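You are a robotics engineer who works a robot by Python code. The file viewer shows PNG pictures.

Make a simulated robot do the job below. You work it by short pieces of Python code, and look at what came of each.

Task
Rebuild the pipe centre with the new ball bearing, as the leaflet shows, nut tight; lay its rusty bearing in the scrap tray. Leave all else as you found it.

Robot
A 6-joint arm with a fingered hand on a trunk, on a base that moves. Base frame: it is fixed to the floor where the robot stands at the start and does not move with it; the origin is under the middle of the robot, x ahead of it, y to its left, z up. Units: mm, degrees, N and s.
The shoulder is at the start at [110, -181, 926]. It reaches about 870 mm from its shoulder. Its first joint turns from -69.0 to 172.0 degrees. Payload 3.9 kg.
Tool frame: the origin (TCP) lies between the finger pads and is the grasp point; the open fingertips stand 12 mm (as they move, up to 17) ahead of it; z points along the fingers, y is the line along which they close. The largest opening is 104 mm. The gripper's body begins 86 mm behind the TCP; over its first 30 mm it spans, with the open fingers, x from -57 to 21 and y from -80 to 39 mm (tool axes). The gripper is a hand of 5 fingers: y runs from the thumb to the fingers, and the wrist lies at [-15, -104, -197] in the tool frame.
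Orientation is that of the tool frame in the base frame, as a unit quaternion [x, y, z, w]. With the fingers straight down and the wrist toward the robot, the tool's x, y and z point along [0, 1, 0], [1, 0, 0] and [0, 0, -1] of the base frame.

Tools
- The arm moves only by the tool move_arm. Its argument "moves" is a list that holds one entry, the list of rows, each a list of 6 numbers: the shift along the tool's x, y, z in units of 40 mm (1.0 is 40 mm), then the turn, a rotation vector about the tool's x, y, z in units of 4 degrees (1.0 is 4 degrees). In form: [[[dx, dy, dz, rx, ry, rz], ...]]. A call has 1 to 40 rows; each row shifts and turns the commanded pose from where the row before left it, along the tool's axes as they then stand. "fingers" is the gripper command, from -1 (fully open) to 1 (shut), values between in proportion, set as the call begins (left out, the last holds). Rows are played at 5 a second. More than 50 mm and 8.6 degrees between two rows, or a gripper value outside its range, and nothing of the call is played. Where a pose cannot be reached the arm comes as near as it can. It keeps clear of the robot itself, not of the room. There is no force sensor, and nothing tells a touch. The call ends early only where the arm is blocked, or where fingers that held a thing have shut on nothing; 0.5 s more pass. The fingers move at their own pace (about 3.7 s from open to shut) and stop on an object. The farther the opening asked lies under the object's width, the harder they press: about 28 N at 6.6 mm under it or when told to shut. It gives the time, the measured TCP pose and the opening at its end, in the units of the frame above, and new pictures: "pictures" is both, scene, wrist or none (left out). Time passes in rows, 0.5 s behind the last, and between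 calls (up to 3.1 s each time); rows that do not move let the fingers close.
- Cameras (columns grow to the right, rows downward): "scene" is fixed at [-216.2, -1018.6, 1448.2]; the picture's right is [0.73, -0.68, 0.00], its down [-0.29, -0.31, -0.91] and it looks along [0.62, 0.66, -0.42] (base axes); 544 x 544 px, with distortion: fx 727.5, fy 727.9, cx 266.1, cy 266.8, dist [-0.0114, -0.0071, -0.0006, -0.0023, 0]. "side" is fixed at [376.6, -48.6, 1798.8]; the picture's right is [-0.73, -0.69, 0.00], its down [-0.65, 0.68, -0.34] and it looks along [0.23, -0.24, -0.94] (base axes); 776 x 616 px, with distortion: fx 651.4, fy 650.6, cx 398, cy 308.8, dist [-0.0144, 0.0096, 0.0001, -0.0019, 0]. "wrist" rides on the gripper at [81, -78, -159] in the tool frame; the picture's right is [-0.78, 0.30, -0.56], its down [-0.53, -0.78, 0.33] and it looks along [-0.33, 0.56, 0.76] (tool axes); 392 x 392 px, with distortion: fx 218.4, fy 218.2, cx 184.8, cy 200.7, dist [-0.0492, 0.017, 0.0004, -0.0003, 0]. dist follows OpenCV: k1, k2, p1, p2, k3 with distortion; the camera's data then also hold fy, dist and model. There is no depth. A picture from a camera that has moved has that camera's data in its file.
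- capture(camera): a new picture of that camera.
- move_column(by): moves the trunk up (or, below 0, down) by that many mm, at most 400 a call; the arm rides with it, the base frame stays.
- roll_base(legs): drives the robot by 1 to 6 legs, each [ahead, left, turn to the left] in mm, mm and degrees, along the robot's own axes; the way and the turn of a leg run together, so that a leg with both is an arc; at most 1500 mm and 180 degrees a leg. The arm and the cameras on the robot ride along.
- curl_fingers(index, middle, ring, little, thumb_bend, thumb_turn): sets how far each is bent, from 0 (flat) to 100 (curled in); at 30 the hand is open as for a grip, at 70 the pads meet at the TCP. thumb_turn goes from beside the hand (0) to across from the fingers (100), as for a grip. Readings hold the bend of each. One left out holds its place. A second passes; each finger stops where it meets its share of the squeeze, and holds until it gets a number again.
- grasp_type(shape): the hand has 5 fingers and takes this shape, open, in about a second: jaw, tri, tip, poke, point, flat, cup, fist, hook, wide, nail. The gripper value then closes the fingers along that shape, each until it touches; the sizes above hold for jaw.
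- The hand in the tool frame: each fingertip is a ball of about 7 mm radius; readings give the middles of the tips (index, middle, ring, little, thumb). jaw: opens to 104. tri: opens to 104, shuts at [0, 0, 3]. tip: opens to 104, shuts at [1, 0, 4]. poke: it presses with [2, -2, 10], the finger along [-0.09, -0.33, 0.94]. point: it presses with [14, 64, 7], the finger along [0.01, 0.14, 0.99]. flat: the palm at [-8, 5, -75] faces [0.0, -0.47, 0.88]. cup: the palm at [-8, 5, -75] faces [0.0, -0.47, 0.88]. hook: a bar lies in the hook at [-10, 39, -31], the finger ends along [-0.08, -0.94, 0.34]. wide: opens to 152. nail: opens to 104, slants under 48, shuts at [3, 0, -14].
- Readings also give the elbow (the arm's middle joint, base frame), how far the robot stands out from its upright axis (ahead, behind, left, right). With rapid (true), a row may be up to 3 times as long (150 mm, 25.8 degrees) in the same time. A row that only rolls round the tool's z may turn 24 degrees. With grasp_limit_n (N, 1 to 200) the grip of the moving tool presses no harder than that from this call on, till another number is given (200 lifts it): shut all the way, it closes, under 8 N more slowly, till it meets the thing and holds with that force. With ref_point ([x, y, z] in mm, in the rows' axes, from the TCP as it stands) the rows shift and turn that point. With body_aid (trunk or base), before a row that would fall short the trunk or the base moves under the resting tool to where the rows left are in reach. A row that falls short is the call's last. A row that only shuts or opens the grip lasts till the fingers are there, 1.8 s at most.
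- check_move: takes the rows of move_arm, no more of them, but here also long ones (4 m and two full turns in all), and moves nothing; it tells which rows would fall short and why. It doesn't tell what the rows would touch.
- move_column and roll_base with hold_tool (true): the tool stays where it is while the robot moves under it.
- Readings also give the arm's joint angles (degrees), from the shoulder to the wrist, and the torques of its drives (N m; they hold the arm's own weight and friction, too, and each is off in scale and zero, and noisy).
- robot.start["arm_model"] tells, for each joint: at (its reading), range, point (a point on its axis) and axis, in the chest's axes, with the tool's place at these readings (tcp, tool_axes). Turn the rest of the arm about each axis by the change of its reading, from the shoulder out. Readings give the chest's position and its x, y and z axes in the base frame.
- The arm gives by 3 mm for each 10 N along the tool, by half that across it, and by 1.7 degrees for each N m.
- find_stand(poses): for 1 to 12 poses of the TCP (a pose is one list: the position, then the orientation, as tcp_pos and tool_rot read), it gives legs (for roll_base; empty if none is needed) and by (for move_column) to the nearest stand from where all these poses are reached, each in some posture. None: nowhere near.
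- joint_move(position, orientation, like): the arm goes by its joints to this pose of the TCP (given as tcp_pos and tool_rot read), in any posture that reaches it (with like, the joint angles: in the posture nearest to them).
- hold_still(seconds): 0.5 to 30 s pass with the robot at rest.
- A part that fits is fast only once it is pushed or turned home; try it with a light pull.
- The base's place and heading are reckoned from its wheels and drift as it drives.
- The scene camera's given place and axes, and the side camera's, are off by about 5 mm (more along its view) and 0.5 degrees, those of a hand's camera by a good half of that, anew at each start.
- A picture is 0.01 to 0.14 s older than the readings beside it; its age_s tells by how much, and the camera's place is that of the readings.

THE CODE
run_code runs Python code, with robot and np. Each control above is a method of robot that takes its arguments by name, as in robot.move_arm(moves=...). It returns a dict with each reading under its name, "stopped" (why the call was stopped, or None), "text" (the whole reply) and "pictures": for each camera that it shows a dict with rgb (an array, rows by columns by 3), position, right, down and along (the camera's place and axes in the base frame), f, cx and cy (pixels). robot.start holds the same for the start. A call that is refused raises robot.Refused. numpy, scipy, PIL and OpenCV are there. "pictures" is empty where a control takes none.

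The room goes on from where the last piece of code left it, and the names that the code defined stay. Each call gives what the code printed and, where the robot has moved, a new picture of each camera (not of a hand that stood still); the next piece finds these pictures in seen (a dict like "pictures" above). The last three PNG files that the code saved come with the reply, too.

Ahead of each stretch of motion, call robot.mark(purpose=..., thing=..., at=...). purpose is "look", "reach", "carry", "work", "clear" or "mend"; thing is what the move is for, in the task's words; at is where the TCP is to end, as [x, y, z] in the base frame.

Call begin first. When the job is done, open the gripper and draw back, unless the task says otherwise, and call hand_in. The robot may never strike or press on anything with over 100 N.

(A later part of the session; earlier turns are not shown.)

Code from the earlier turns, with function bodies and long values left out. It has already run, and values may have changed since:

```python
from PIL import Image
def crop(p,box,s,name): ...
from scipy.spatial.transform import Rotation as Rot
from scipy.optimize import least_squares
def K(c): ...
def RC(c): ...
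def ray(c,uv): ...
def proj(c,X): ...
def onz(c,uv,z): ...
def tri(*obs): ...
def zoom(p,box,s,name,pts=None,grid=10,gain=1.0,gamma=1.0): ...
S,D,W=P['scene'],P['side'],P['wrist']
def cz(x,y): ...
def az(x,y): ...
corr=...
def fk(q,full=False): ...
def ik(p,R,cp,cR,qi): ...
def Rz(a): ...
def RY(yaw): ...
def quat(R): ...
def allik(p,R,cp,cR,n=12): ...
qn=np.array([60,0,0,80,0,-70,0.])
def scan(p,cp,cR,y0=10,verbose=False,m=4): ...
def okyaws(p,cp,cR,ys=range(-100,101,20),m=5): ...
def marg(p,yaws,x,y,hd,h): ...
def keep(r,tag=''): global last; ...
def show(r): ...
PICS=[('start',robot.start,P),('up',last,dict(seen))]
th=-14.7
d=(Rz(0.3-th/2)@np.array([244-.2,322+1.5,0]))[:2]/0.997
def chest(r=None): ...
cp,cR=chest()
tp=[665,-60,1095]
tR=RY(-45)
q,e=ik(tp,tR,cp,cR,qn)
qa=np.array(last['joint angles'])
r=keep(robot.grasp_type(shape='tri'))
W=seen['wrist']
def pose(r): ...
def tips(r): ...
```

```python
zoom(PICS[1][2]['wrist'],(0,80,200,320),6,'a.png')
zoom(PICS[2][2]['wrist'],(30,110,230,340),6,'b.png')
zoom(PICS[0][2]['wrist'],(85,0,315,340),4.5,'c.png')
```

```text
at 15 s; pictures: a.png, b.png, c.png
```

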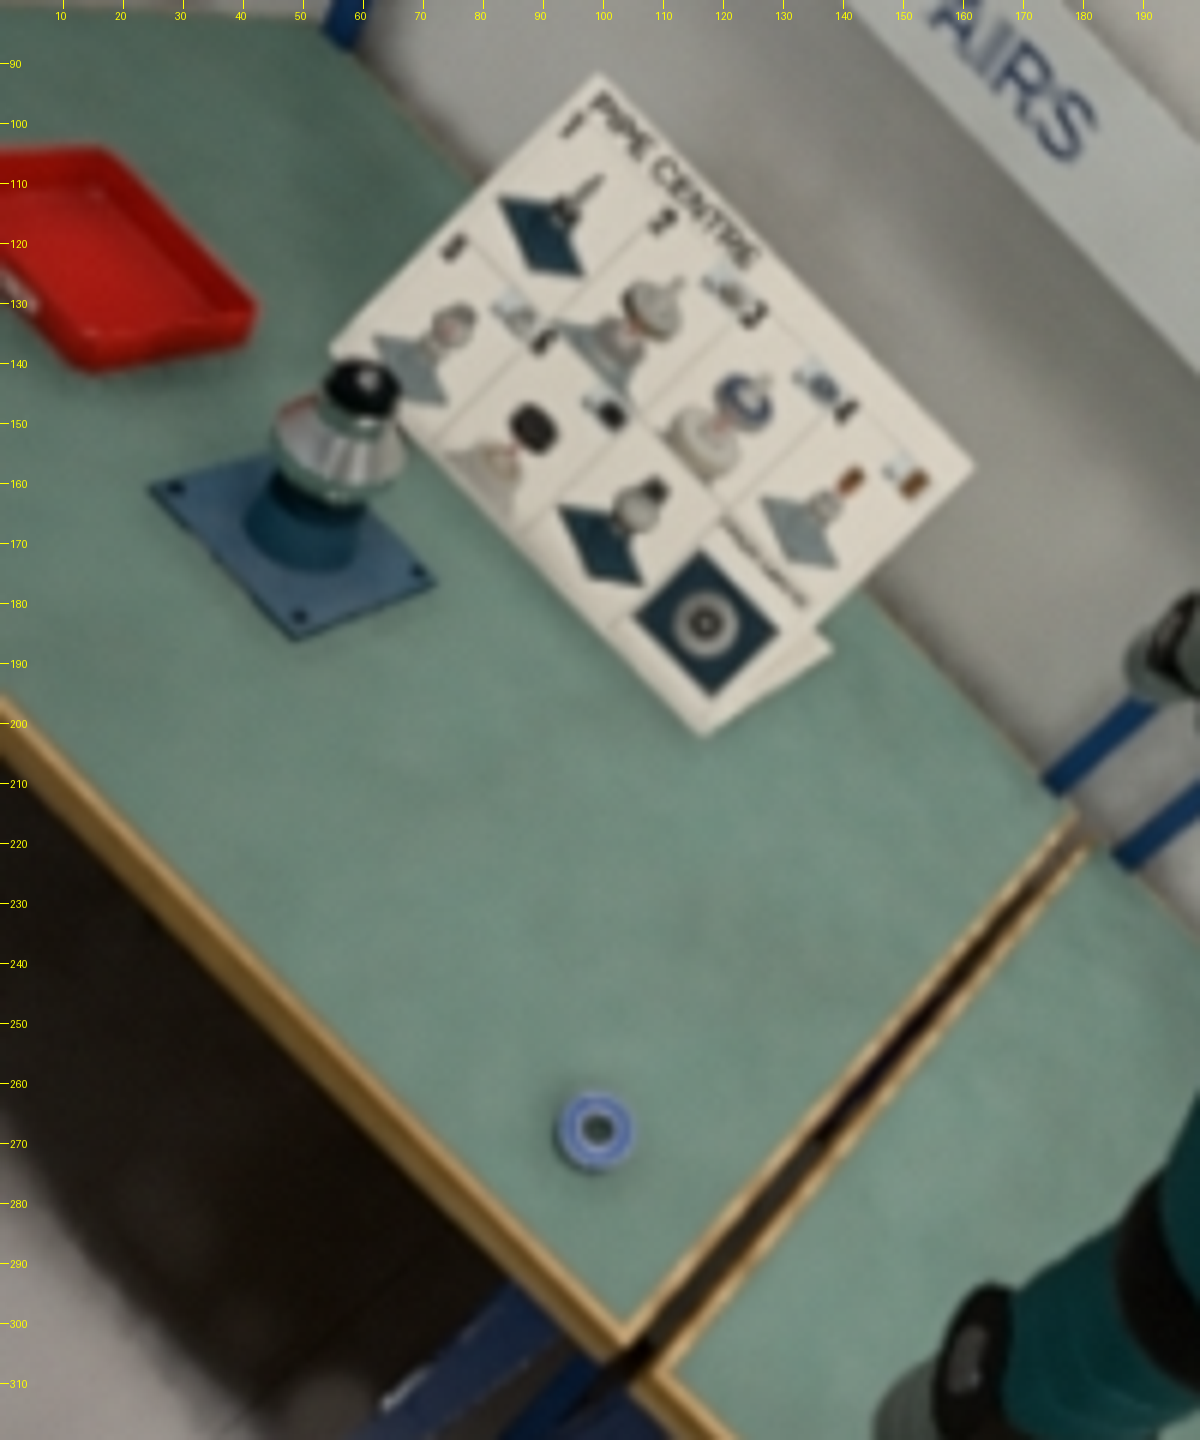

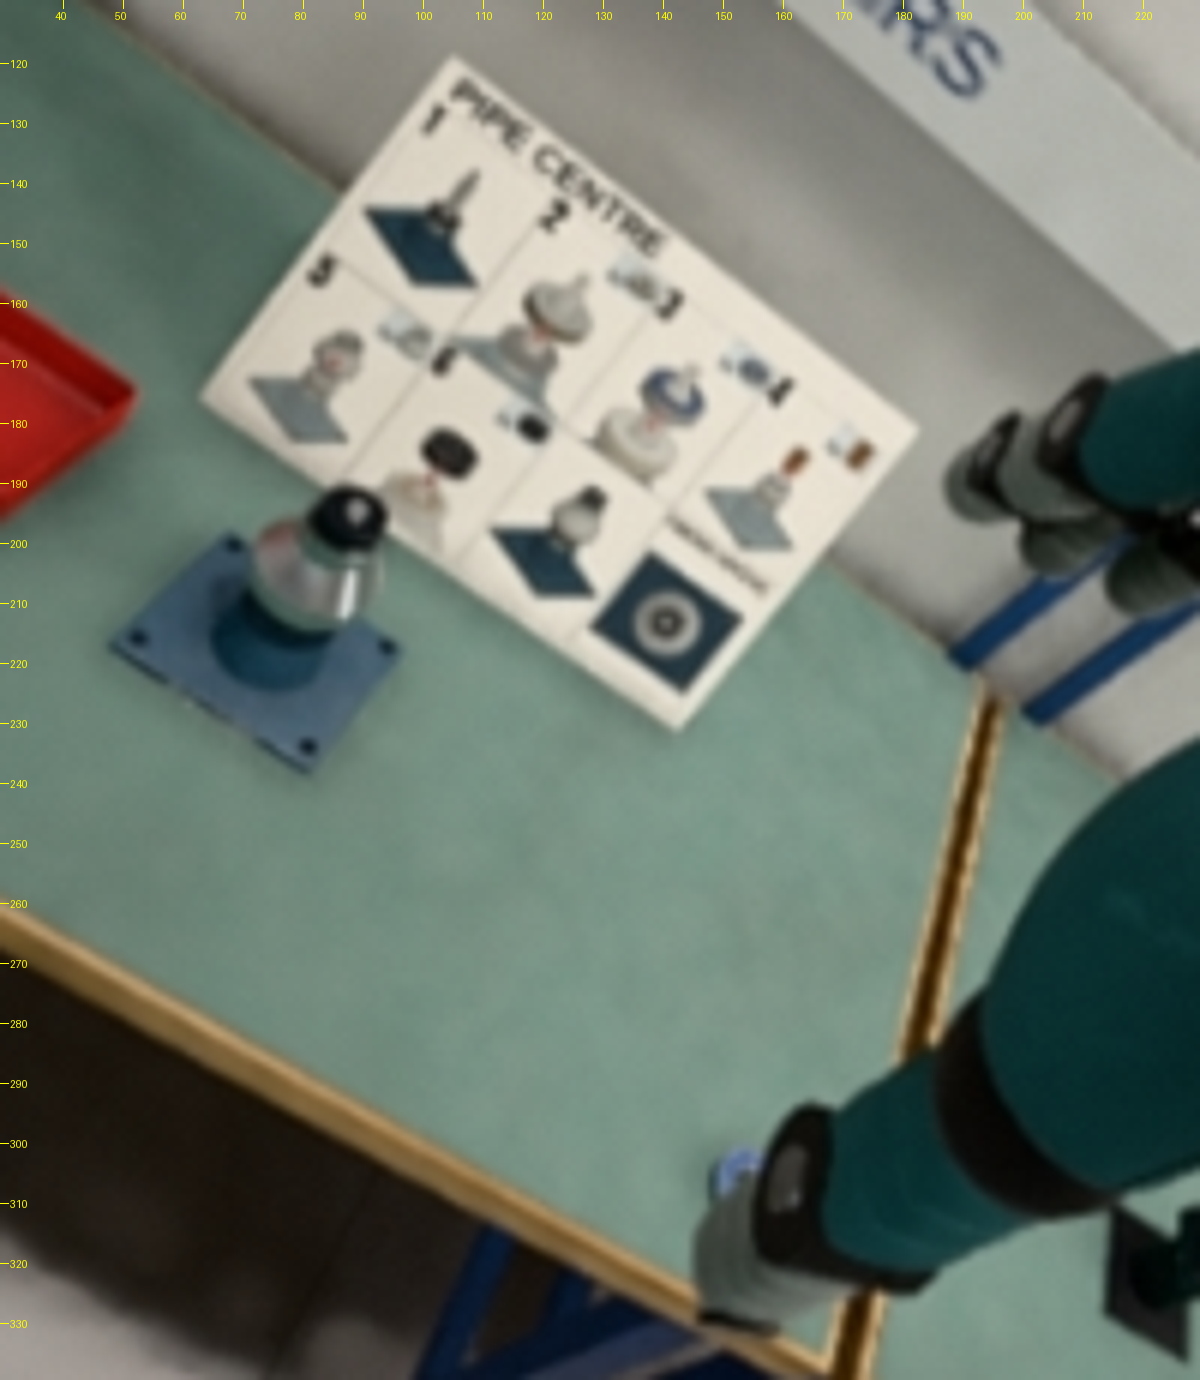

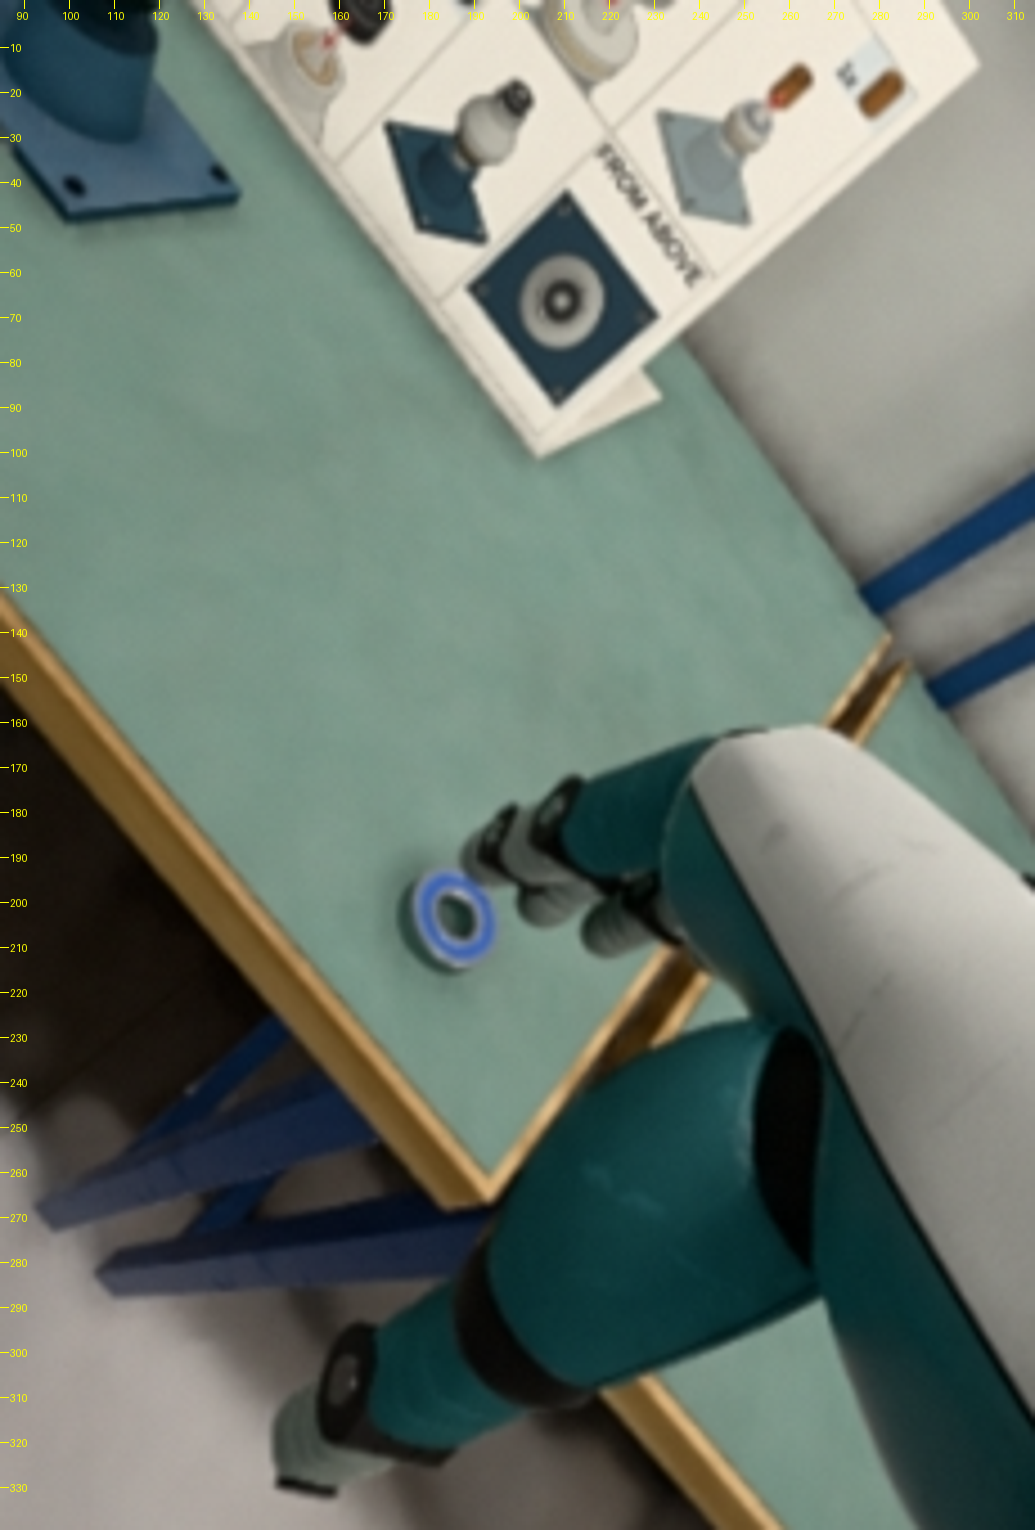

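```python
def zp(box,s,**k): return {n:(box[0]+v[0]/s-.5,box[1]+v[1]/s-.5) for n,v in k.items()}
OS={k:v[0] for k,v in corr.items()};OD={k:v[1] for k,v in corr.items()}
OS.update(zp((310,85),6,leafTL=(470,63),eye=(708,1019)));OD.update(zp((0,20),4,eye=(1294,706)));OD.update(zp((175,295),8,b4=(162,452)))
VIEWS=[]  # (cam,old,obs)
VIEWS.append((PICS[0][2]['wrist'],True,zp((85,0),4.5,b2=(74,185),b3=(220,173),brg=(456,916),mat=(488,1177),leafTR=(981,65),leafBR=(539,459),eye=(562,301))))
VIEWS.append((PICS[1][2]['wrist'],True,zp((0,80),6,b1=(177,487),b2=(300,616),b3=(419,571),stud=(368,378),brg=(598,1128),leafTR=(976,466),leafTL=(598,72),leafBR=(703,739),eye=(706,623))))
VIEWS.append((PICS[2][2]['wrist'],False,zp((30,110),6,b1=(139,637),b2=(308,746),b3=(388,647),b4=(235,544),stud=(358,510),leafTR=(920,429),leafTL=(452,54),leafBR=(679,733),leafBL=(199,399),eye=(666,622))))
o=zp((45,185),9,b1=(180,730),b2=(828,740),b4=(257,191),stud=(865,256));o.update(zp((10,0),5,leafBL=(63,735),leafTR=(1396,409),eye=(993,840)))
VIEWS.append((W,False,o))
# fingertips: (cam name, old, 3D, pixel)
t0=tips(robot.start);t1=tips(last)
FT=[('scene',True,t0[4],(148.7,309)),('scene',True,t0[0],(222.5,277.7)),('scene',True,t0[2],(240.5,284)),('scene',True,t0[1],(231.8,283)),
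    ('scene',False,t1[4],(234,140)),('scene',False,t1[1],(299.2,142.6)),('side',True,t0[0],(614,380))]
p_,R_=pose(last)
# wrist cam in tool frame (nominal)
cs=[(pose(r)[1].T@(pp['wrist']['position']-pose(r)[0]),RC(pp['wrist'])@pose(r)[1]) for _,r,pp in PICS]
CT=np.mean([c[0] for c in cs],0);CR=Rot.from_matrix([c[1] for c in cs]).mean().as_matrix();print([c[0] for c in cs])
def mk(c,pos,M):
    d=dict(c);d['position']=pos;d['right'],d['down'],d['along']=M;return d
def cor(c,x):
    M=RC(c);return mk(c,np.array(c['position'])+M.T@x[:3],Rot.from_rotvec(np.radians(x[3:6])).as_matrix()@M)
WT=mk(W,CT,CR)
FTW=[([6.1,58.1,3.6],(193.4,189.6)),([-10.5,59.1,4],(205.5,199.2)),([-28.1,58.2,.2],(219.6,206)),([1,-59,2.5],(155,321))]
def wmove(c,x,c0):
    Rr=Rot.from_rotvec(np.radians(x[3:6])).as_matrix();return mk(c,Rr@(np.array(c['position'])-c0)+c0+x[:3],RC(c)@Rr.T)
LM={k:tri((S,OS[k]),(D,OD[k]))[0] for k in OS if k in OD};LM['b4']=np.array([787,-41,867.]);LM['leafTL']=np.array([1050,-44,1119.])
def BA(verbose=True):
    global XS,XD,XW,LM,Sc,Dc,XV
    names=list(LM);nv=len(VIEWS)
    def un(x): return x[:6],x[6:12],x[12:18],np.r_[x[18:20],0,0,0,x[20]],x[21:21+6*nv].reshape(-1,6),dict(zip(names,x[21+6*nv:].reshape(-1,3)))
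    c0=np.array([120,160,0.])
    def f(x,rep=False):
        xs,xd,xw,dr,xv,L=un(x);out=[]
        cams={'scene':cor(S,xs),'side':cor(D,xd)}
        for nm,o in (('scene',OS),('side',OD)):
            e=proj(wmove(cams[nm],dr,c0),[L[k] for k in o])-np.array(list(o.values()));out.append(e.ravel()/.4)
            if rep: print(nm,np.abs(e).max().round(2))
        for (c,old,o),v in zip(VIEWS,xv):
            tc=np.array(c['position'])-RC(c).T@CR@CT
            c=wmove(cor(c,xw),v,tc)
            if old: c=wmove(c,dr,c0)
            e=proj(c,[L[k] for k in o])-np.array(list(o.values()));out.append(e.ravel()/.3)
            out.append(v/np.array([.4,.4,.4,.1,.1,.1]))
            if rep: print('view',np.abs(e).max().round(2),v)
        for nm,old,X,uv in FT:
            e=proj(cams[nm] if old else wmove(cams[nm],dr,c0),X)[0]-uv;out.append(e/1.)
            if rep: print('tip',e,end=' ')
        for X,uv in FTW:
            e=proj(cor(WT,xw),X)[0]-uv;out.append(e/1.2)
            if rep: print('tipw',e,end=' ')
        out+= [xs/[5,5,8,.5,.5,.5],xd/[5,5,8,.5,.5,.5],xw/[3,3,4,.3,.3,.3],x[18:21]/[6,6,.7]]
        bs=np.array([L[k] for k in('b1','b2','b3','b4')])
        out+=[(bs.mean(0)-L['stud'])[:2]/.3,(bs[:,2]-bs[:,2].mean())/.3]
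        return np.concatenate(out)
    x0=np.r_[np.zeros(21+6*nv),np.ravel([LM[k] for k in names])]
    s=least_squares(f,x0,x_scale='jac');XS,XD,XW,dr,XV,LM=un(s.x)
    Sc=wmove(cor(S,XS),dr,c0);Dc=wmove(cor(D,XD),dr,c0)
    sd=np.sqrt(np.diag(np.linalg.inv(s.jac.T@s.jac)))
    if verbose:
        f(s.x,True);print('\n',XS,XD,'\nXW',XW,sd[12:18],dr)
        for k,e in zip(names,sd[21+6*nv:].reshape(-1,3)): print(k,LM[k],e)
BA()
```

```text
[array([  80.52,  -77.08, -158.8 ]), array([  80.9 ,  -78.77, -157.42]), array([  79.37,  -77.05, -157.37]), array([  81.04,  -76.9 , -159.69])]
scene 0.55
side 0.63
view 0.39 [-0.19  0.03  0.07  0.03  0.    0.05]
view 0.47 [-0.02 -0.11  0.02 -0.02 -0.01 -0.07]
view 0.41 [-0.01  0.1  -0.04  0.05  0.04  0.07]
view 0.24 [-0.08 -0.03 -0.05 -0.07  0.02 -0.03]
tip [ 0.12 -0.22] tip [0.1  0.48] tip [-0.48  0.49] tip [-0.25 -0.58] tip [-0.5  0.1] tip [-0.65  0.29] tip [1.22 0.16] tipw [-0.1   0.79] tipw [ 0.2  -0.46] tipw [0.81 1.31] tipw [-0.65 -2.97] 
 [-2.12 -3.27  9.34  0.34  0.57 -0.08] [-1.64  0.72  7.58  0.03  0.17 -0.37] 
XW [-1.34 -1.76  6.66  0.01 -0.1   0.02] [0.59 0.72 1.05 0.12 0.09 0.13] [ 0.39 -0.26  0.    0.    0.   -0.28]
stud [ 716.29  -75.36 1012.24] [0.73 0.8  1.03]
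b1 [691.96  -2.79 862.71] [0.81 0.85 1.21]
b2 [ 649.75 -112.52  862.66] [0.78 0.88 1.17]
b3 [ 740.93 -147.69  862.79] [0.94 0.92 1.21]
brg [ 420.94 -431.01  863.13] [1.55 1.57 1.05]
mat [ 328.42 -494.66  847.43] [1.8  1.87 1.08]
mat2 [ 315.5  -528.21  847.58] [1.93 1.95 1.17]
leafBL [902.92  12.89 855.43] [1.39 1.13 1.9 ]
leafBR [ 753.06 -378.52  856.19] [1.41 1.17 1.41]
leafTR [ 892.7  -431.53 1116.28] [1.48 1.43 1.25]
eye [ 804.33 -334.42  911.85] [1.23 1.14 1.3 ]
b4 [783.37 -37.78 862.75] [0.9  0.92 1.22]
leafTL [1042.13  -39.65 1116.26] [2.24 1.74 1.73]
at 15 s; pictures: none, as the robot has not moved
```

```python
from scipy.spatial.transform import Slerp
cmdP=np.array(tp,float);cmdR=tR.copy()
def gv(w): return float(np.clip(1-2*w/104,-1,1))
def seg(p0,R0_,p1,R1,v=35,w=8,n=None,ease=True):
    p0=np.array(p0,float);p1=np.array(p1,float);rv=Rot.from_matrix(R0_.T@R1).as_rotvec()
    need=max(np.linalg.norm(p1-p0)/v,np.degrees(np.linalg.norm(rv))/w,1e-6)
    if n is None: n=int(np.ceil(need+(1 if ease and need>1 else 0)))
    wt=np.ones(n)
    if ease and n>2: wt[0]=wt[-1]=.5
    s=np.cumsum(wt)/wt.sum()
    return [(p0+(p1-p0)*a,R0_@Rot.from_rotvec(rv*a).as_matrix()) for a in s]
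def torows(ps):
    rows=[];p,R=cmdP,cmdR
    for p1,R1 in ps:
        rows.append([float(a) for a in np.r_[R.T@(p1-p)/40,np.degrees(Rot.from_matrix(R.T@R1).as_rotvec())/4]]);p,R=p1,R1
    return rows
def yawof(R): return np.degrees(np.arctan2(R[1,1],R[0,1]))
def brief(r):
    p,R=pose(r)
    print('t',r['clock'],'tcp',p,'err',p-cmdP,'yaw %.1f'%yawof(R),'rerr',np.degrees(Rot.from_matrix(R@cmdR.T).as_rotvec()),'w',r['grip_width'],'stop',r['stopped'])
    f=r['fingertips'];print('   tips',f[0],f[1],f[4],'tq',r['joint torques'])
    ex=[l for l in r['text'].split('\n') if l.split(':')[0] not in r]
    if ex: print('   ',ex)
def play(ps,width=None,tag='',quiet=False,**kw):
    global cmdP,cmdR
    if width is not None: kw['fingers']=gv(width)
    r=robot.move_arm(moves=[torows(ps)],**kw)
    cmdP,cmdR=np.array(ps[-1][0],float),ps[-1][1].copy()
    r['cmd']=(cmdP.copy(),cmdR.copy())
    keep(r,tag)
    if not quiet: brief(r)
    if r['stopped']: raise RuntimeError(r['text'])
    return r
def go(p,yaw=None,v=35,w=8,n=None,**kw):
    R=cmdR if yaw is None else (RY(yaw) if np.isscalar(yaw) else yaw)
    return play(seg(cmdP,cmdR,p,R,v,w,n),**kw)
A=np.array([716.3,-75.4])
ps=seg(cmdP,cmdR,[*A,1045],RY(-105))
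ps2=seg([*A,1045],RY(-105),[*A,1010],RY(-105))+seg([*A,1010],RY(-105),[*A,1010],RY(74))
c=robot.check_move(moves=[torows(ps+ps2)]);print(c['text'])
r=play(ps,width=60)
```

```text
every row is in reach
fingertips at the last pose, as now bent (base frame): [[725.0, -17.0, 1007.0], [741.0, -21.0, 1006.0], [738.0, -89.0, 1062.0], [749.0, -94.0, 1067.0], [700.0, -132.0, 1008.0]]
t 17.6 tcp [ 716.3  -76.5 1045.4] err [ 0.  -1.1  0.4] yaw -105.2 rerr [-0.1   0.13 -0.17] w 59.2 stop None
   tips [8.2, 36.9, 3.9] [-9.0, 37.3, 4.3] [0.4, -37.9, 3.5] tq [17.96, -1.05, -0.55, 5.85, -1.4, 0.07, 0.04]
at 18 s; pictures: scene, wrist, side
```

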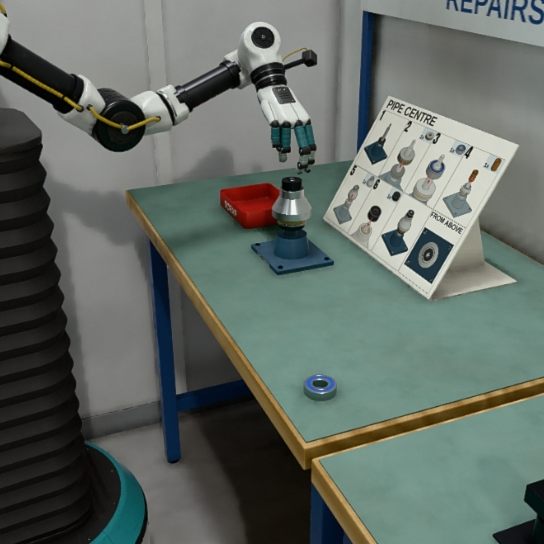

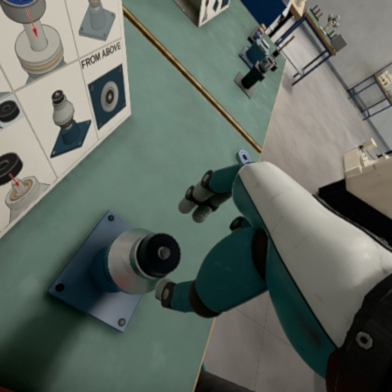

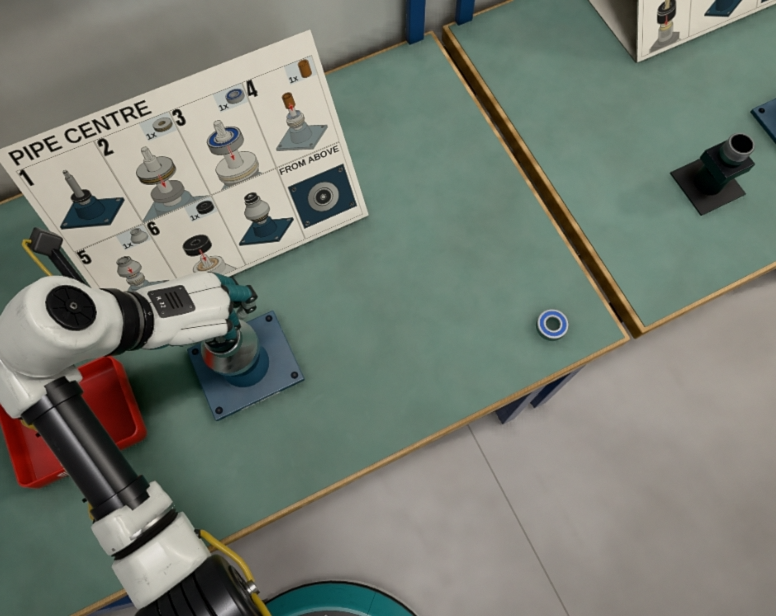

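```python
PICS.append(('app2',last,dict(seen)))
W=seen['wrist'];Wc=cor(W,XW)
p_,R_=pose(last);print(R_.T@(W['position']-p_))
def circ(c,r,z,n=48):
    a=np.linspace(0,2*np.pi,n,endpoint=False);return np.c_[c[0]+r*np.cos(a),c[1]+r*np.sin(a),np.full(n,z)]
X=np.r_[[LM[k] for k in LM],circ(A,19,1008),circ(A,19,993),circ(A,23,993)]
zoom(W,(40,180,230,340),7,'a.png',pts=proj(Wc,np.r_[X,tips(last)]),gamma=.7)
zoom(W,(70,0,270,180),6,'b.png',pts=proj(Wc,X))
zoom(seen['scene'],(262,140,322,245),12,'c.png',pts=proj(Sc,np.r_[X,tips(last)]),gamma=.7)
```

```text
[  82.08  -78.03 -158.22]
at 18 s; pictures: a.png, b.png, c.png
```

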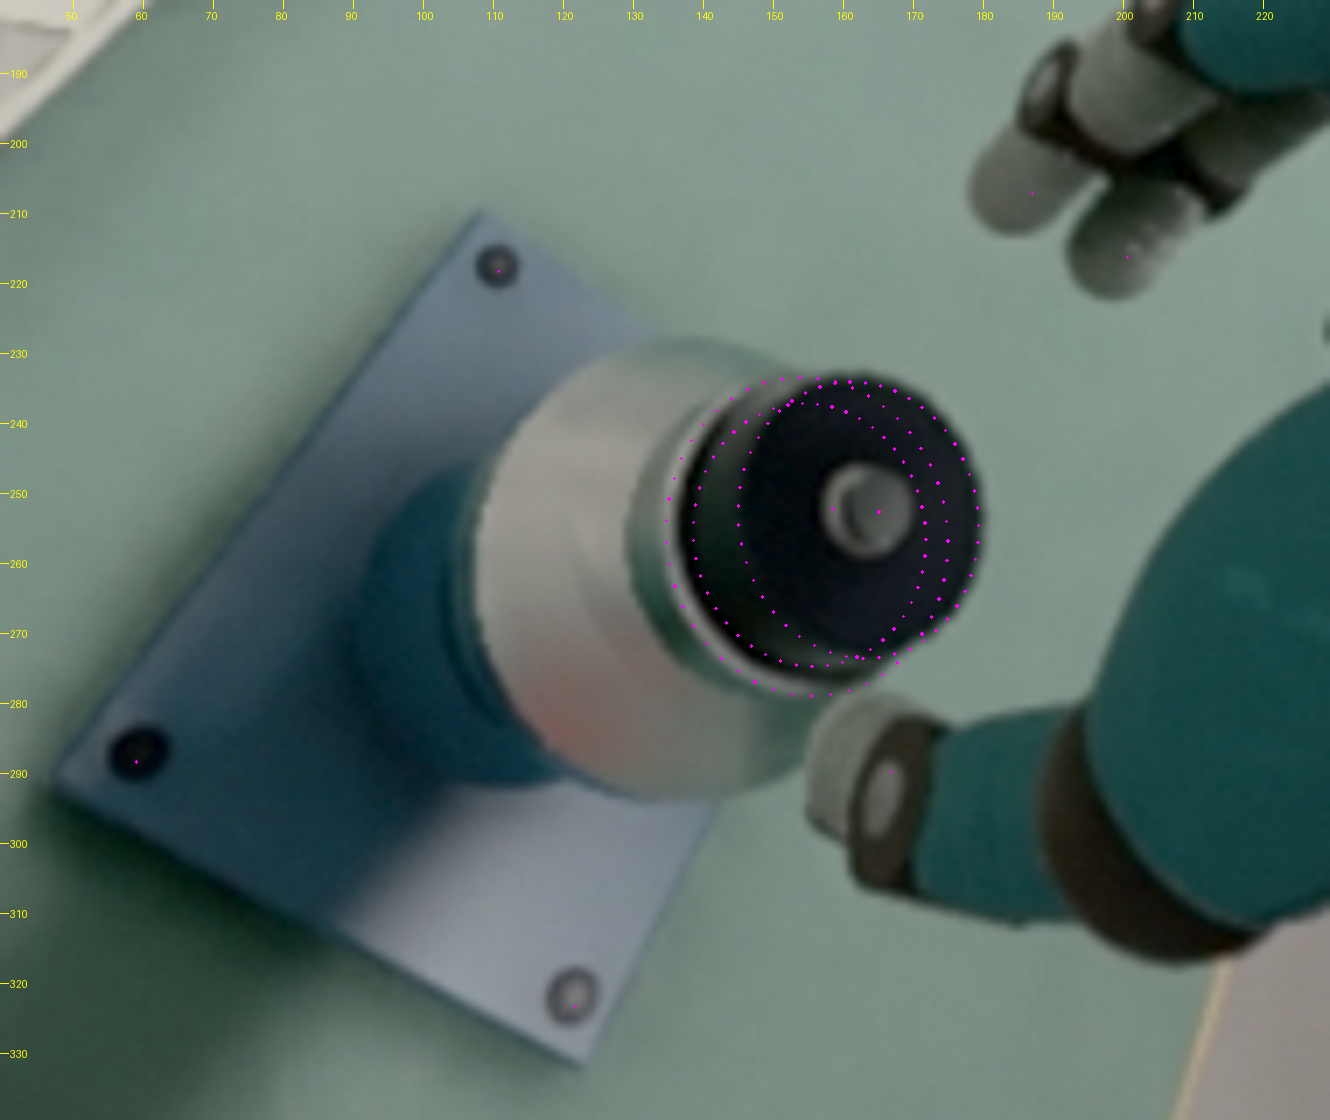

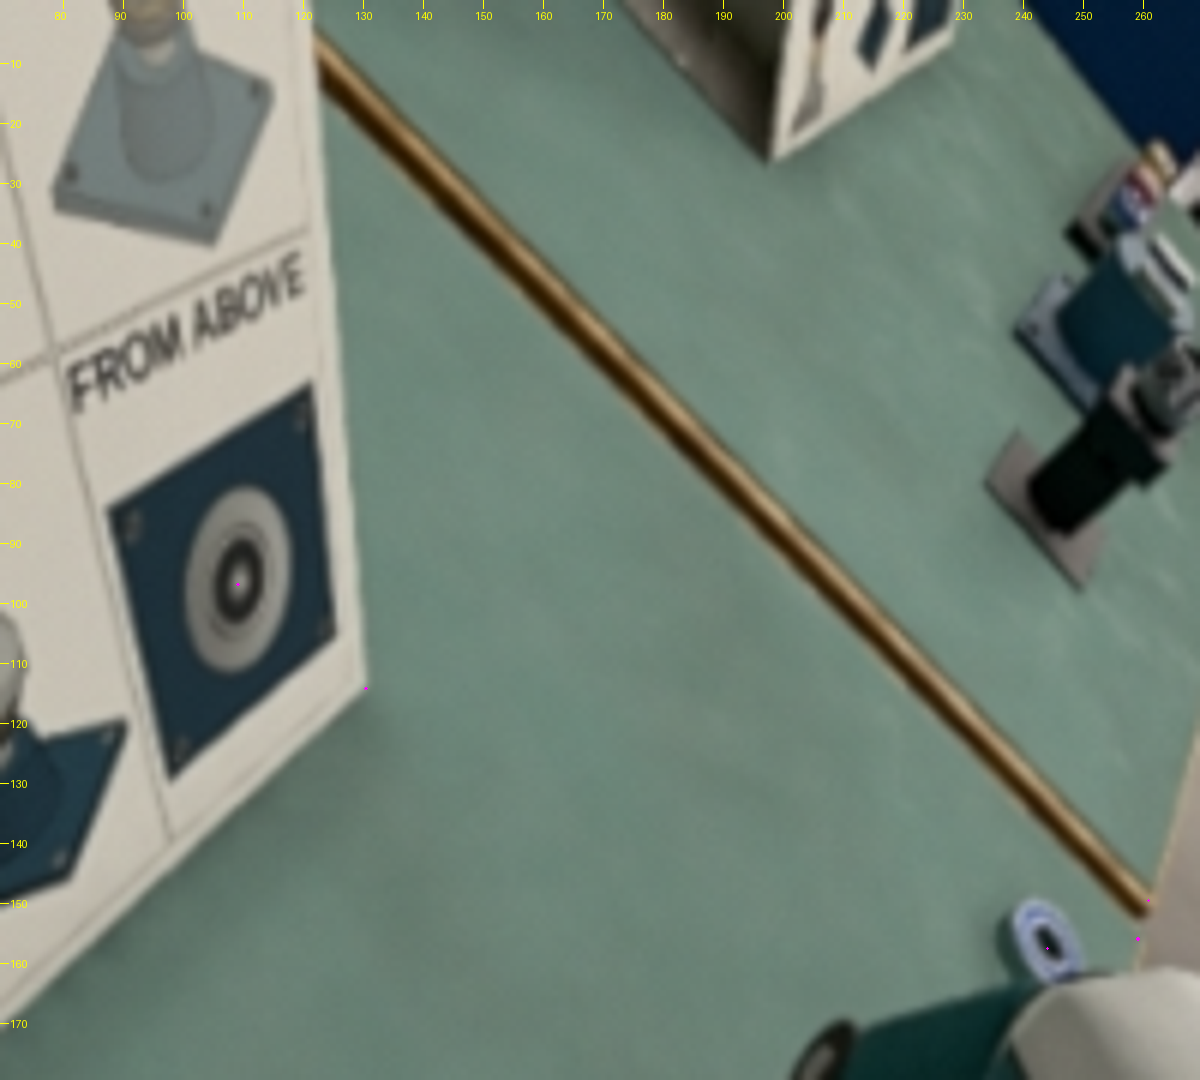

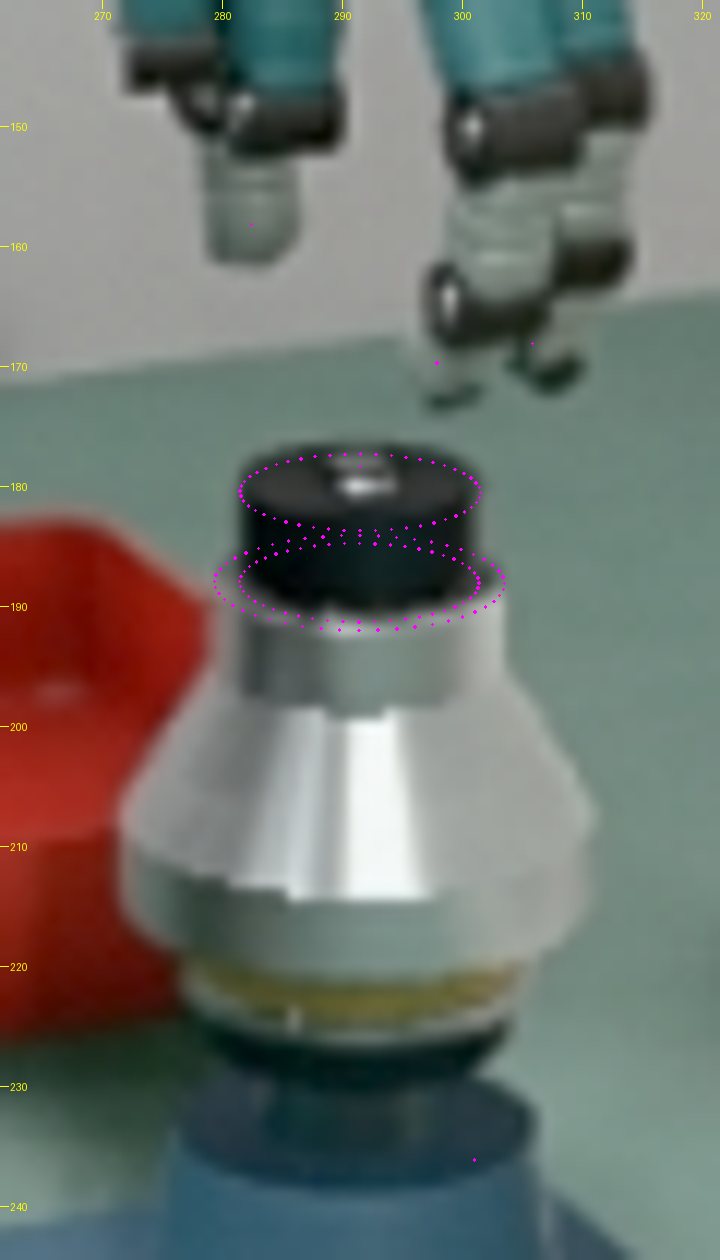

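```python
o=zp((40,180),7,b3=(497,265),b4=(139,752),b1=(573,995),stud=(881,508));o.update(zp((70,0),6,eye=(239,580),leafBR=(368,688),brg=(1047,943)))
VIEWS.append((W,False,o))
t=tips(last);FT+= [('scene',False,t[4],(282.4,157.6))]
BA()
A=LM['stud'][:2].copy()
r=go([*A,1007.5],v=15)
r=play([(cmdP,cmdR)],width=0)
```

```text
scene 0.62
side 0.69
view 0.37 [-0.23  0.03  0.07  0.04 -0.    0.04]
view 0.46 [ 0.01 -0.07  0.05  0.01 -0.04 -0.05]
view 0.39 [ 0.01  0.12 -0.03  0.06  0.03  0.1 ]
view 0.21 [-0.11 -0.24 -0.16 -0.09  0.02 -0.04]
view 0.38 [ 0.03  0.2   0.12  0.09  0.03 -0.02]
tip [ 0.14 -0.23] tip [0.04 0.4 ] tip [-0.54  0.42] tip [-0.3  -0.66] tip [-0.52 -0.29] tip [-0.71 -0.1 ] tip [1.02 0.27] tip [0.04 0.21] tipw [-0.27  0.6 ] tipw [ 0.02 -0.64] tipw [0.63 1.14] tipw [-0.95 -3.21] 
 [-2.38 -4.38  8.75  0.42  0.54 -0.1 ] [-2.35  0.4   7.76  0.04  0.11 -0.38] 
XW [-1.26 -1.85  6.69  0.09 -0.12  0.07] [0.56 0.65 0.91 0.11 0.08 0.13] [-0.31 -0.84  0.    0.    0.   -0.24]
stud [ 715.77  -75.88 1011.92] [0.52 0.5  0.8 ]
b1 [691.58  -3.49 861.78] [0.64 0.59 0.97]
b2 [ 649.17 -113.2   861.86] [0.61 0.6  0.95]
b3 [ 740.72 -148.39  861.91] [0.65 0.61 0.97]
brg [ 420.44 -431.99  863.04] [1.33 1.31 0.96]
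mat [ 327.83 -495.57  847.48] [1.61 1.63 1.02]
mat2 [ 314.92 -529.09  847.63] [1.73 1.72 1.12]
leafBL [902.54  12.29 854.47] [1.19 0.9  1.62]
leafBR [ 752.27 -379.1   855.65] [1.08 0.92 1.12]
leafTR [ 892.41 -432.1  1115.9 ] [1.29 1.22 1.08]
eye [ 803.88 -335.19  911.38] [0.96 0.89 1.02]
b4 [782.88 -38.52 861.89] [0.66 0.62 0.99]
leafTL [1041.77  -40.15 1115.42] [2.06 1.59 1.5 ]
t 18.8 tcp [ 716.3  -75.6 1008. ] err [0.53 0.28 0.5 ] yaw -105.1 rerr [-0.1   0.13 -0.06] w 59.2 stop None
   tips [8.2, 36.9, 3.9] [-9.0, 37.3, 4.3] [0.4, -37.9, 3.5] tq [17.67, -1.28, -0.41, 5.89, -1.43, 0.11, 0.07]
t 20.7 tcp [ 717.9  -75.8 1008.8] err [2.13 0.08 1.3 ] yaw -104.9 rerr [0.01 0.11 0.05] w 29.8 stop None
   tips [9.1, 21.8, 2.7] [-10.2, 23.8, 2.8] [0.1, -23.8, 2.5] tq [18.05, -0.13, -0.42, 6.04, -1.63, -0.3, 0.0]
at 21 s; pictures: scene, wrist, side
```

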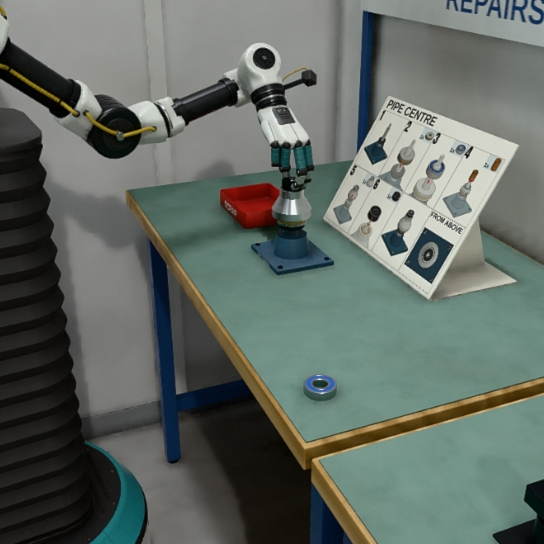

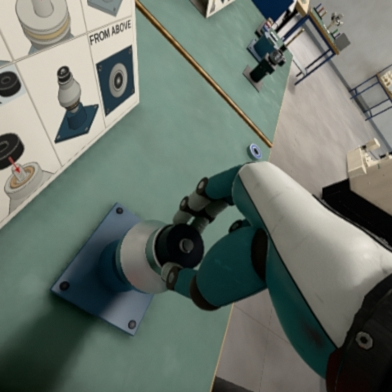

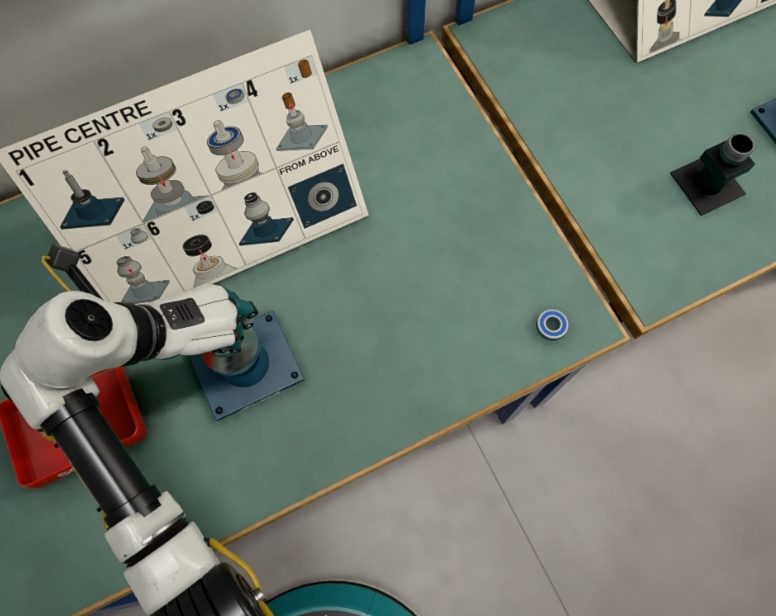

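```python
def look(extra=None,wb=(130,185,230,305),sb=(262,160,322,225),dots=True,pp=None,gamma=.7):
    pp=pp or seen
    X=np.r_[[LM[k] for k in LM],tips(last)]
    if extra is not None: X=np.r_[X,extra]
    a=zoom(pp['wrist'],wb,840/(wb[3]-wb[1]),None,pts=proj(cor(pp['wrist'],XW),X) if dots else None,gamma=gamma)
    b=zoom(pp['scene'],sb,840/(sb[3]-sb[1]),None,pts=proj(Sc,X) if dots else None,gamma=gamma)
    im=Image.new('RGB',(a.width+b.width,840));im.paste(a,(0,0));im.paste(b,(a.width,0));im.save('a.png')
PICS.append(('grip1',last,dict(seen)))
look(circ(A,19,1009))
print(last['text'])
p_,R_=pose(last);print(R_.T@(seen['wrist']['position']-p_),R_.T@(LM['stud']-p_))
```

```text
clock: 20.7
tcp_pos: [717.9, -75.8, 1008.8]
tool_rot: [0.991, -0.13, -0.001, 0.0]
grip_width: 29.8
shape: tri
bend: [59.0, 58.0, 99.0, 99.0, 56.0, 100.0]
fingertips: [[9.1, 21.8, 2.7], [-10.2, 23.8, 2.8], [-25.3, -6.9, -61.4], [-36.4, -8.3, -66.8], [0.1, -23.8, 2.5]]
joint angles: [43.2, -8.6, 0.0, 60.8, -44.8, -103.5, 84.3]
joint torques: [18.05, -0.13, -0.42, 6.04, -1.63, -0.3, 0.0]
elbow: [451.2, 132.3, 1124.3]
joints allow a turn about the tool's z of: [40.0, -200.0]
trunk travel left (down, up): [-446.0, 12.0]
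robot x, y, heading: [238.3, 328.9, -15.5]
stands out: [595.0, 309.0, 284.0, 321.0]
chest position: [213.1, 332.6, 1341.8]
chest axes: [[0.964, -0.266, -0.0027], [0.266, 0.964, 0.0016], [0.0022, -0.0022, 1.0]]
[  81.3   -80.02 -158.58] [-2.04  0.62 -3.11]
at 21 s; pictures: a.png
```

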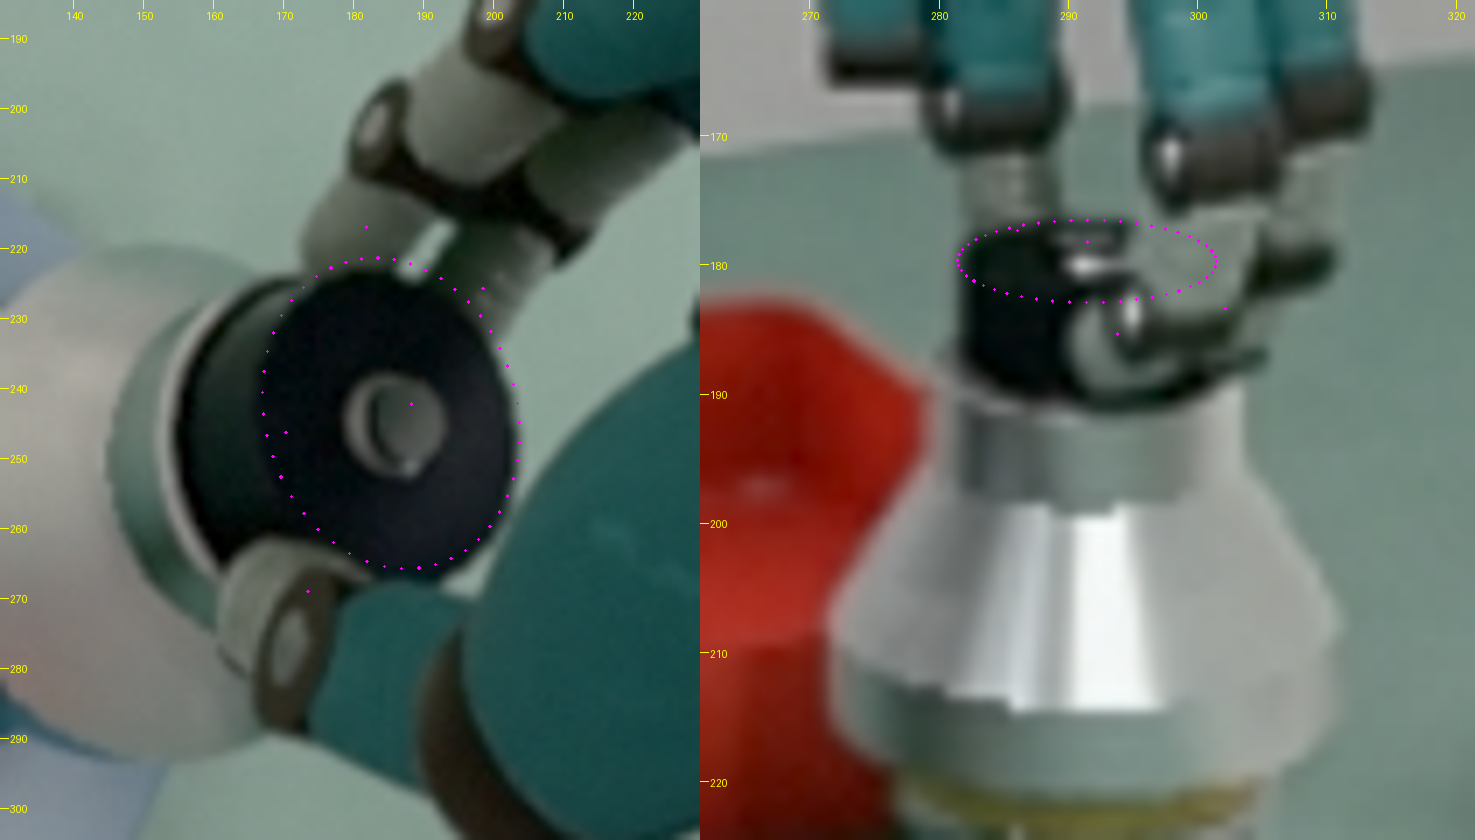

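```python
GC=np.array([-2.3,0,0])
def G(xy,z,yaw,gc=None):
    R=RY(yaw) if np.isscalar(yaw) else yaw
    return np.array([xy[0],xy[1],z])-R@(GC if gc is None else np.array(gc)),R
def helix(z0,y0,z1,y1,w=8.4,gc=None):
    n=int(np.ceil(abs(y1-y0)/w))+1;wt=np.ones(n);wt[0]=wt[-1]=.5;s=np.cumsum(wt)/wt.sum()
    return [G(A,z0+(z1-z0)*a,y0+(y1-y0)*a,gc) for a in s]
robot.mark(purpose='work',thing='nut of the pipe centre',at=[*A.tolist(),1009])
h=helix(1007.5,-105,1009,75)
r=play(h[:11],pictures='both');PICS.append(('s1a',r,r['pictures']))
r=play(h[11:])
```

```text
t 23.4 tcp [ 715.3  -73.2 1008.4] err [-1.22  0.5   0.18] yaw -19.1 rerr [-0.16  0.03 -0.03] w 27.8 stop None
   tips [10.0, 20.5, 2.4] [-8.8, 21.6, 3.9] [-0.3, -24.6, 1.9] tq [16.05, 3.39, -0.41, 6.59, -1.37, 1.31, -0.05]
t 26.2 tcp [ 712.5  -74.1 1009.1] err [-1.05  1.18  0.1 ] yaw 74.9 rerr [ 0.26  0.2  -0.06] w 26.7 stop None
   tips [8.8, 21.0, 4.3] [-8.8, 21.6, 3.9] [1.1, -24.6, 3.3] tq [21.75, 3.39, -0.4, 6.9, -0.2, 1.03, -0.15]
at 26 s; pictures: scene, wrist, side
```

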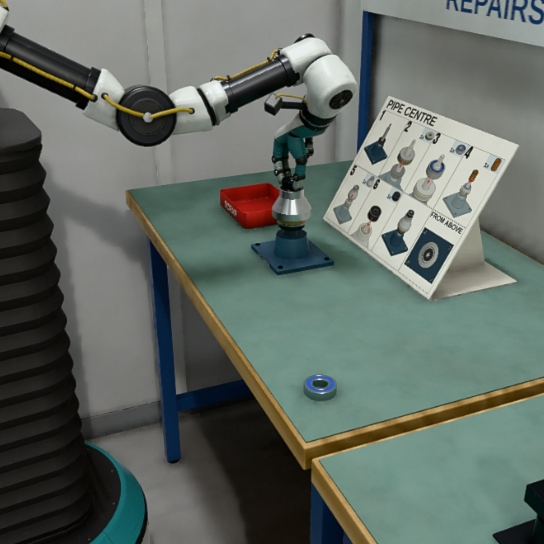

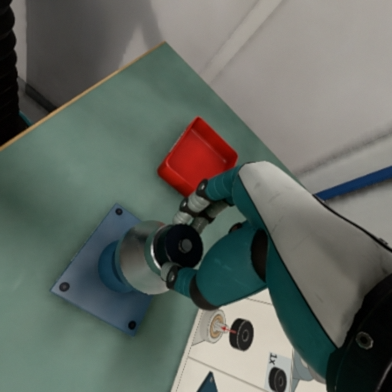

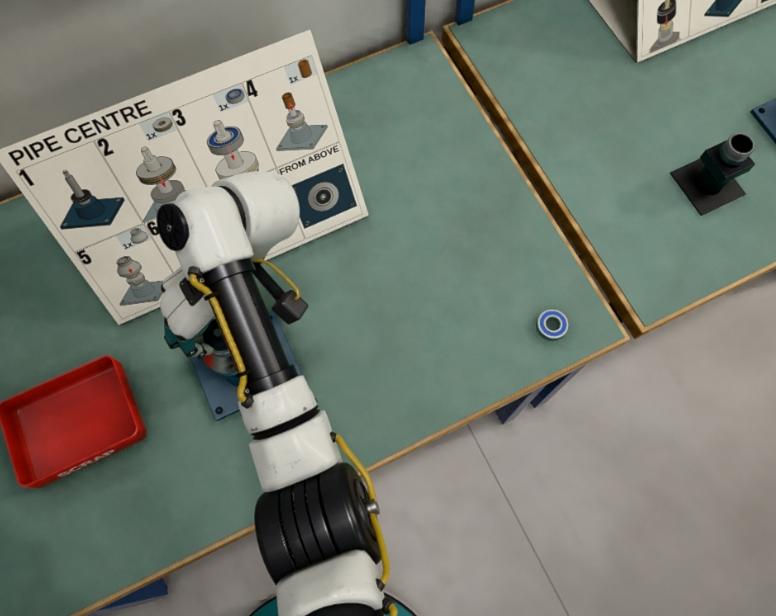

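```python
PICS.append(('s1b',last,dict(seen)))
def wcam(r,pic=None):
    p,R=pose(r);c=cor(WT,XW);d=mk(c,p+R@c['position'],RC(c)@R.T)
    if pic is not None: d['rgb']=pic['rgb']
    return d
def look(extra=None,wb=(130,185,230,305),sb=(262,160,322,225),dots=True,k=None,gamma=.7,name='a.png'):
    r,pp=(last,seen) if k is None else PICS[k][1:]
    X=np.r_[[LM[k] for k in LM],tips(r)]
    if extra is not None: X=np.r_[X,extra]
    a=zoom(pp['wrist'],wb,840/(wb[3]-wb[1]),None,pts=proj(wcam(r),X) if dots else None,gamma=gamma)
    b=zoom(pp['scene'],sb,840/(sb[3]-sb[1]),None,pts=proj(Sc,X) if dots else None,gamma=gamma)
    im=Image.new('RGB',(a.width+b.width,840));im.paste(a,(0,0));im.paste(b,(a.width,0));im.save(name)
look(circ(A,19,1009),k=-2,wb=(40,185,230,345));look(circ(A,19,1009),name='b.png',wb=(40,185,230,345))
for _,r,pp in PICS: print(_,pose(r)[1].T@(pp['wrist']['position']-pose(r)[0]),np.degrees(Rot.from_matrix(RC(pp['wrist'])@pose(r)[1]@CR.T).as_rotvec()))
print(last['text'])
```

```text
start [  80.52  -77.08 -158.8 ] [ 0.05 -0.01  0.05]
up [  80.9   -78.77 -157.42] [-0.09  0.09  0.09]
rolled [  79.37  -77.05 -157.37] [ 0.03 -0.06 -0.02]
app1 [  81.04  -76.9  -159.69] [ 0.01 -0.02 -0.12]
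app2 [  82.08  -78.03 -158.22] [-0.13  0.05 -0.05]
grip1 [  81.3   -80.02 -158.58] [-0.06  0.1  -0.03]
s1a [  82.8   -77.59 -160.37] [0.01 0.08 0.02]
s1b [  80.73  -77.32 -159.61] [ 0.03  0.12 -0.1 ]
clock: 26.2
tcp_pos: [712.5, -74.1, 1009.1]
tool_rot: [0.131, 0.991, 0.002, -0.002]
grip_width: 26.7
shape: tri
bend: [59.0, 58.0, 100.0, 100.0, 57.0, 100.0]
fingertips: [[8.8, 21.0, 4.3], [-8.8, 21.6, 3.9], [-24.8, -4.1, -65.6], [-37.3, -5.6, -71.3], [1.1, -24.6, 3.3]]
joint angles: [52.5, 14.7, 0.0, 56.4, 49.0, -111.0, -84.6]
joint torques: [21.75, 3.39, -0.4, 6.9, -0.2, 1.03, -0.15]
elbow: [438.5, -2.0, 1171.0]
joints allow a turn about the tool's z of: [230.0, -20.0]
trunk travel left (down, up): [-446.0, 12.0]
robot x, y, heading: [238.3, 328.9, -15.5]
stands out: [627.0, 309.0, 284.0, 416.0]
chest position: [211.1, 332.1, 1342.0]
chest axes: [[0.9639, -0.2663, -0.0017], [0.2663, 0.9639, 0.0023], [0.001, -0.0027, 1.0]]
at 26 s; pictures: a.png, b.png
```

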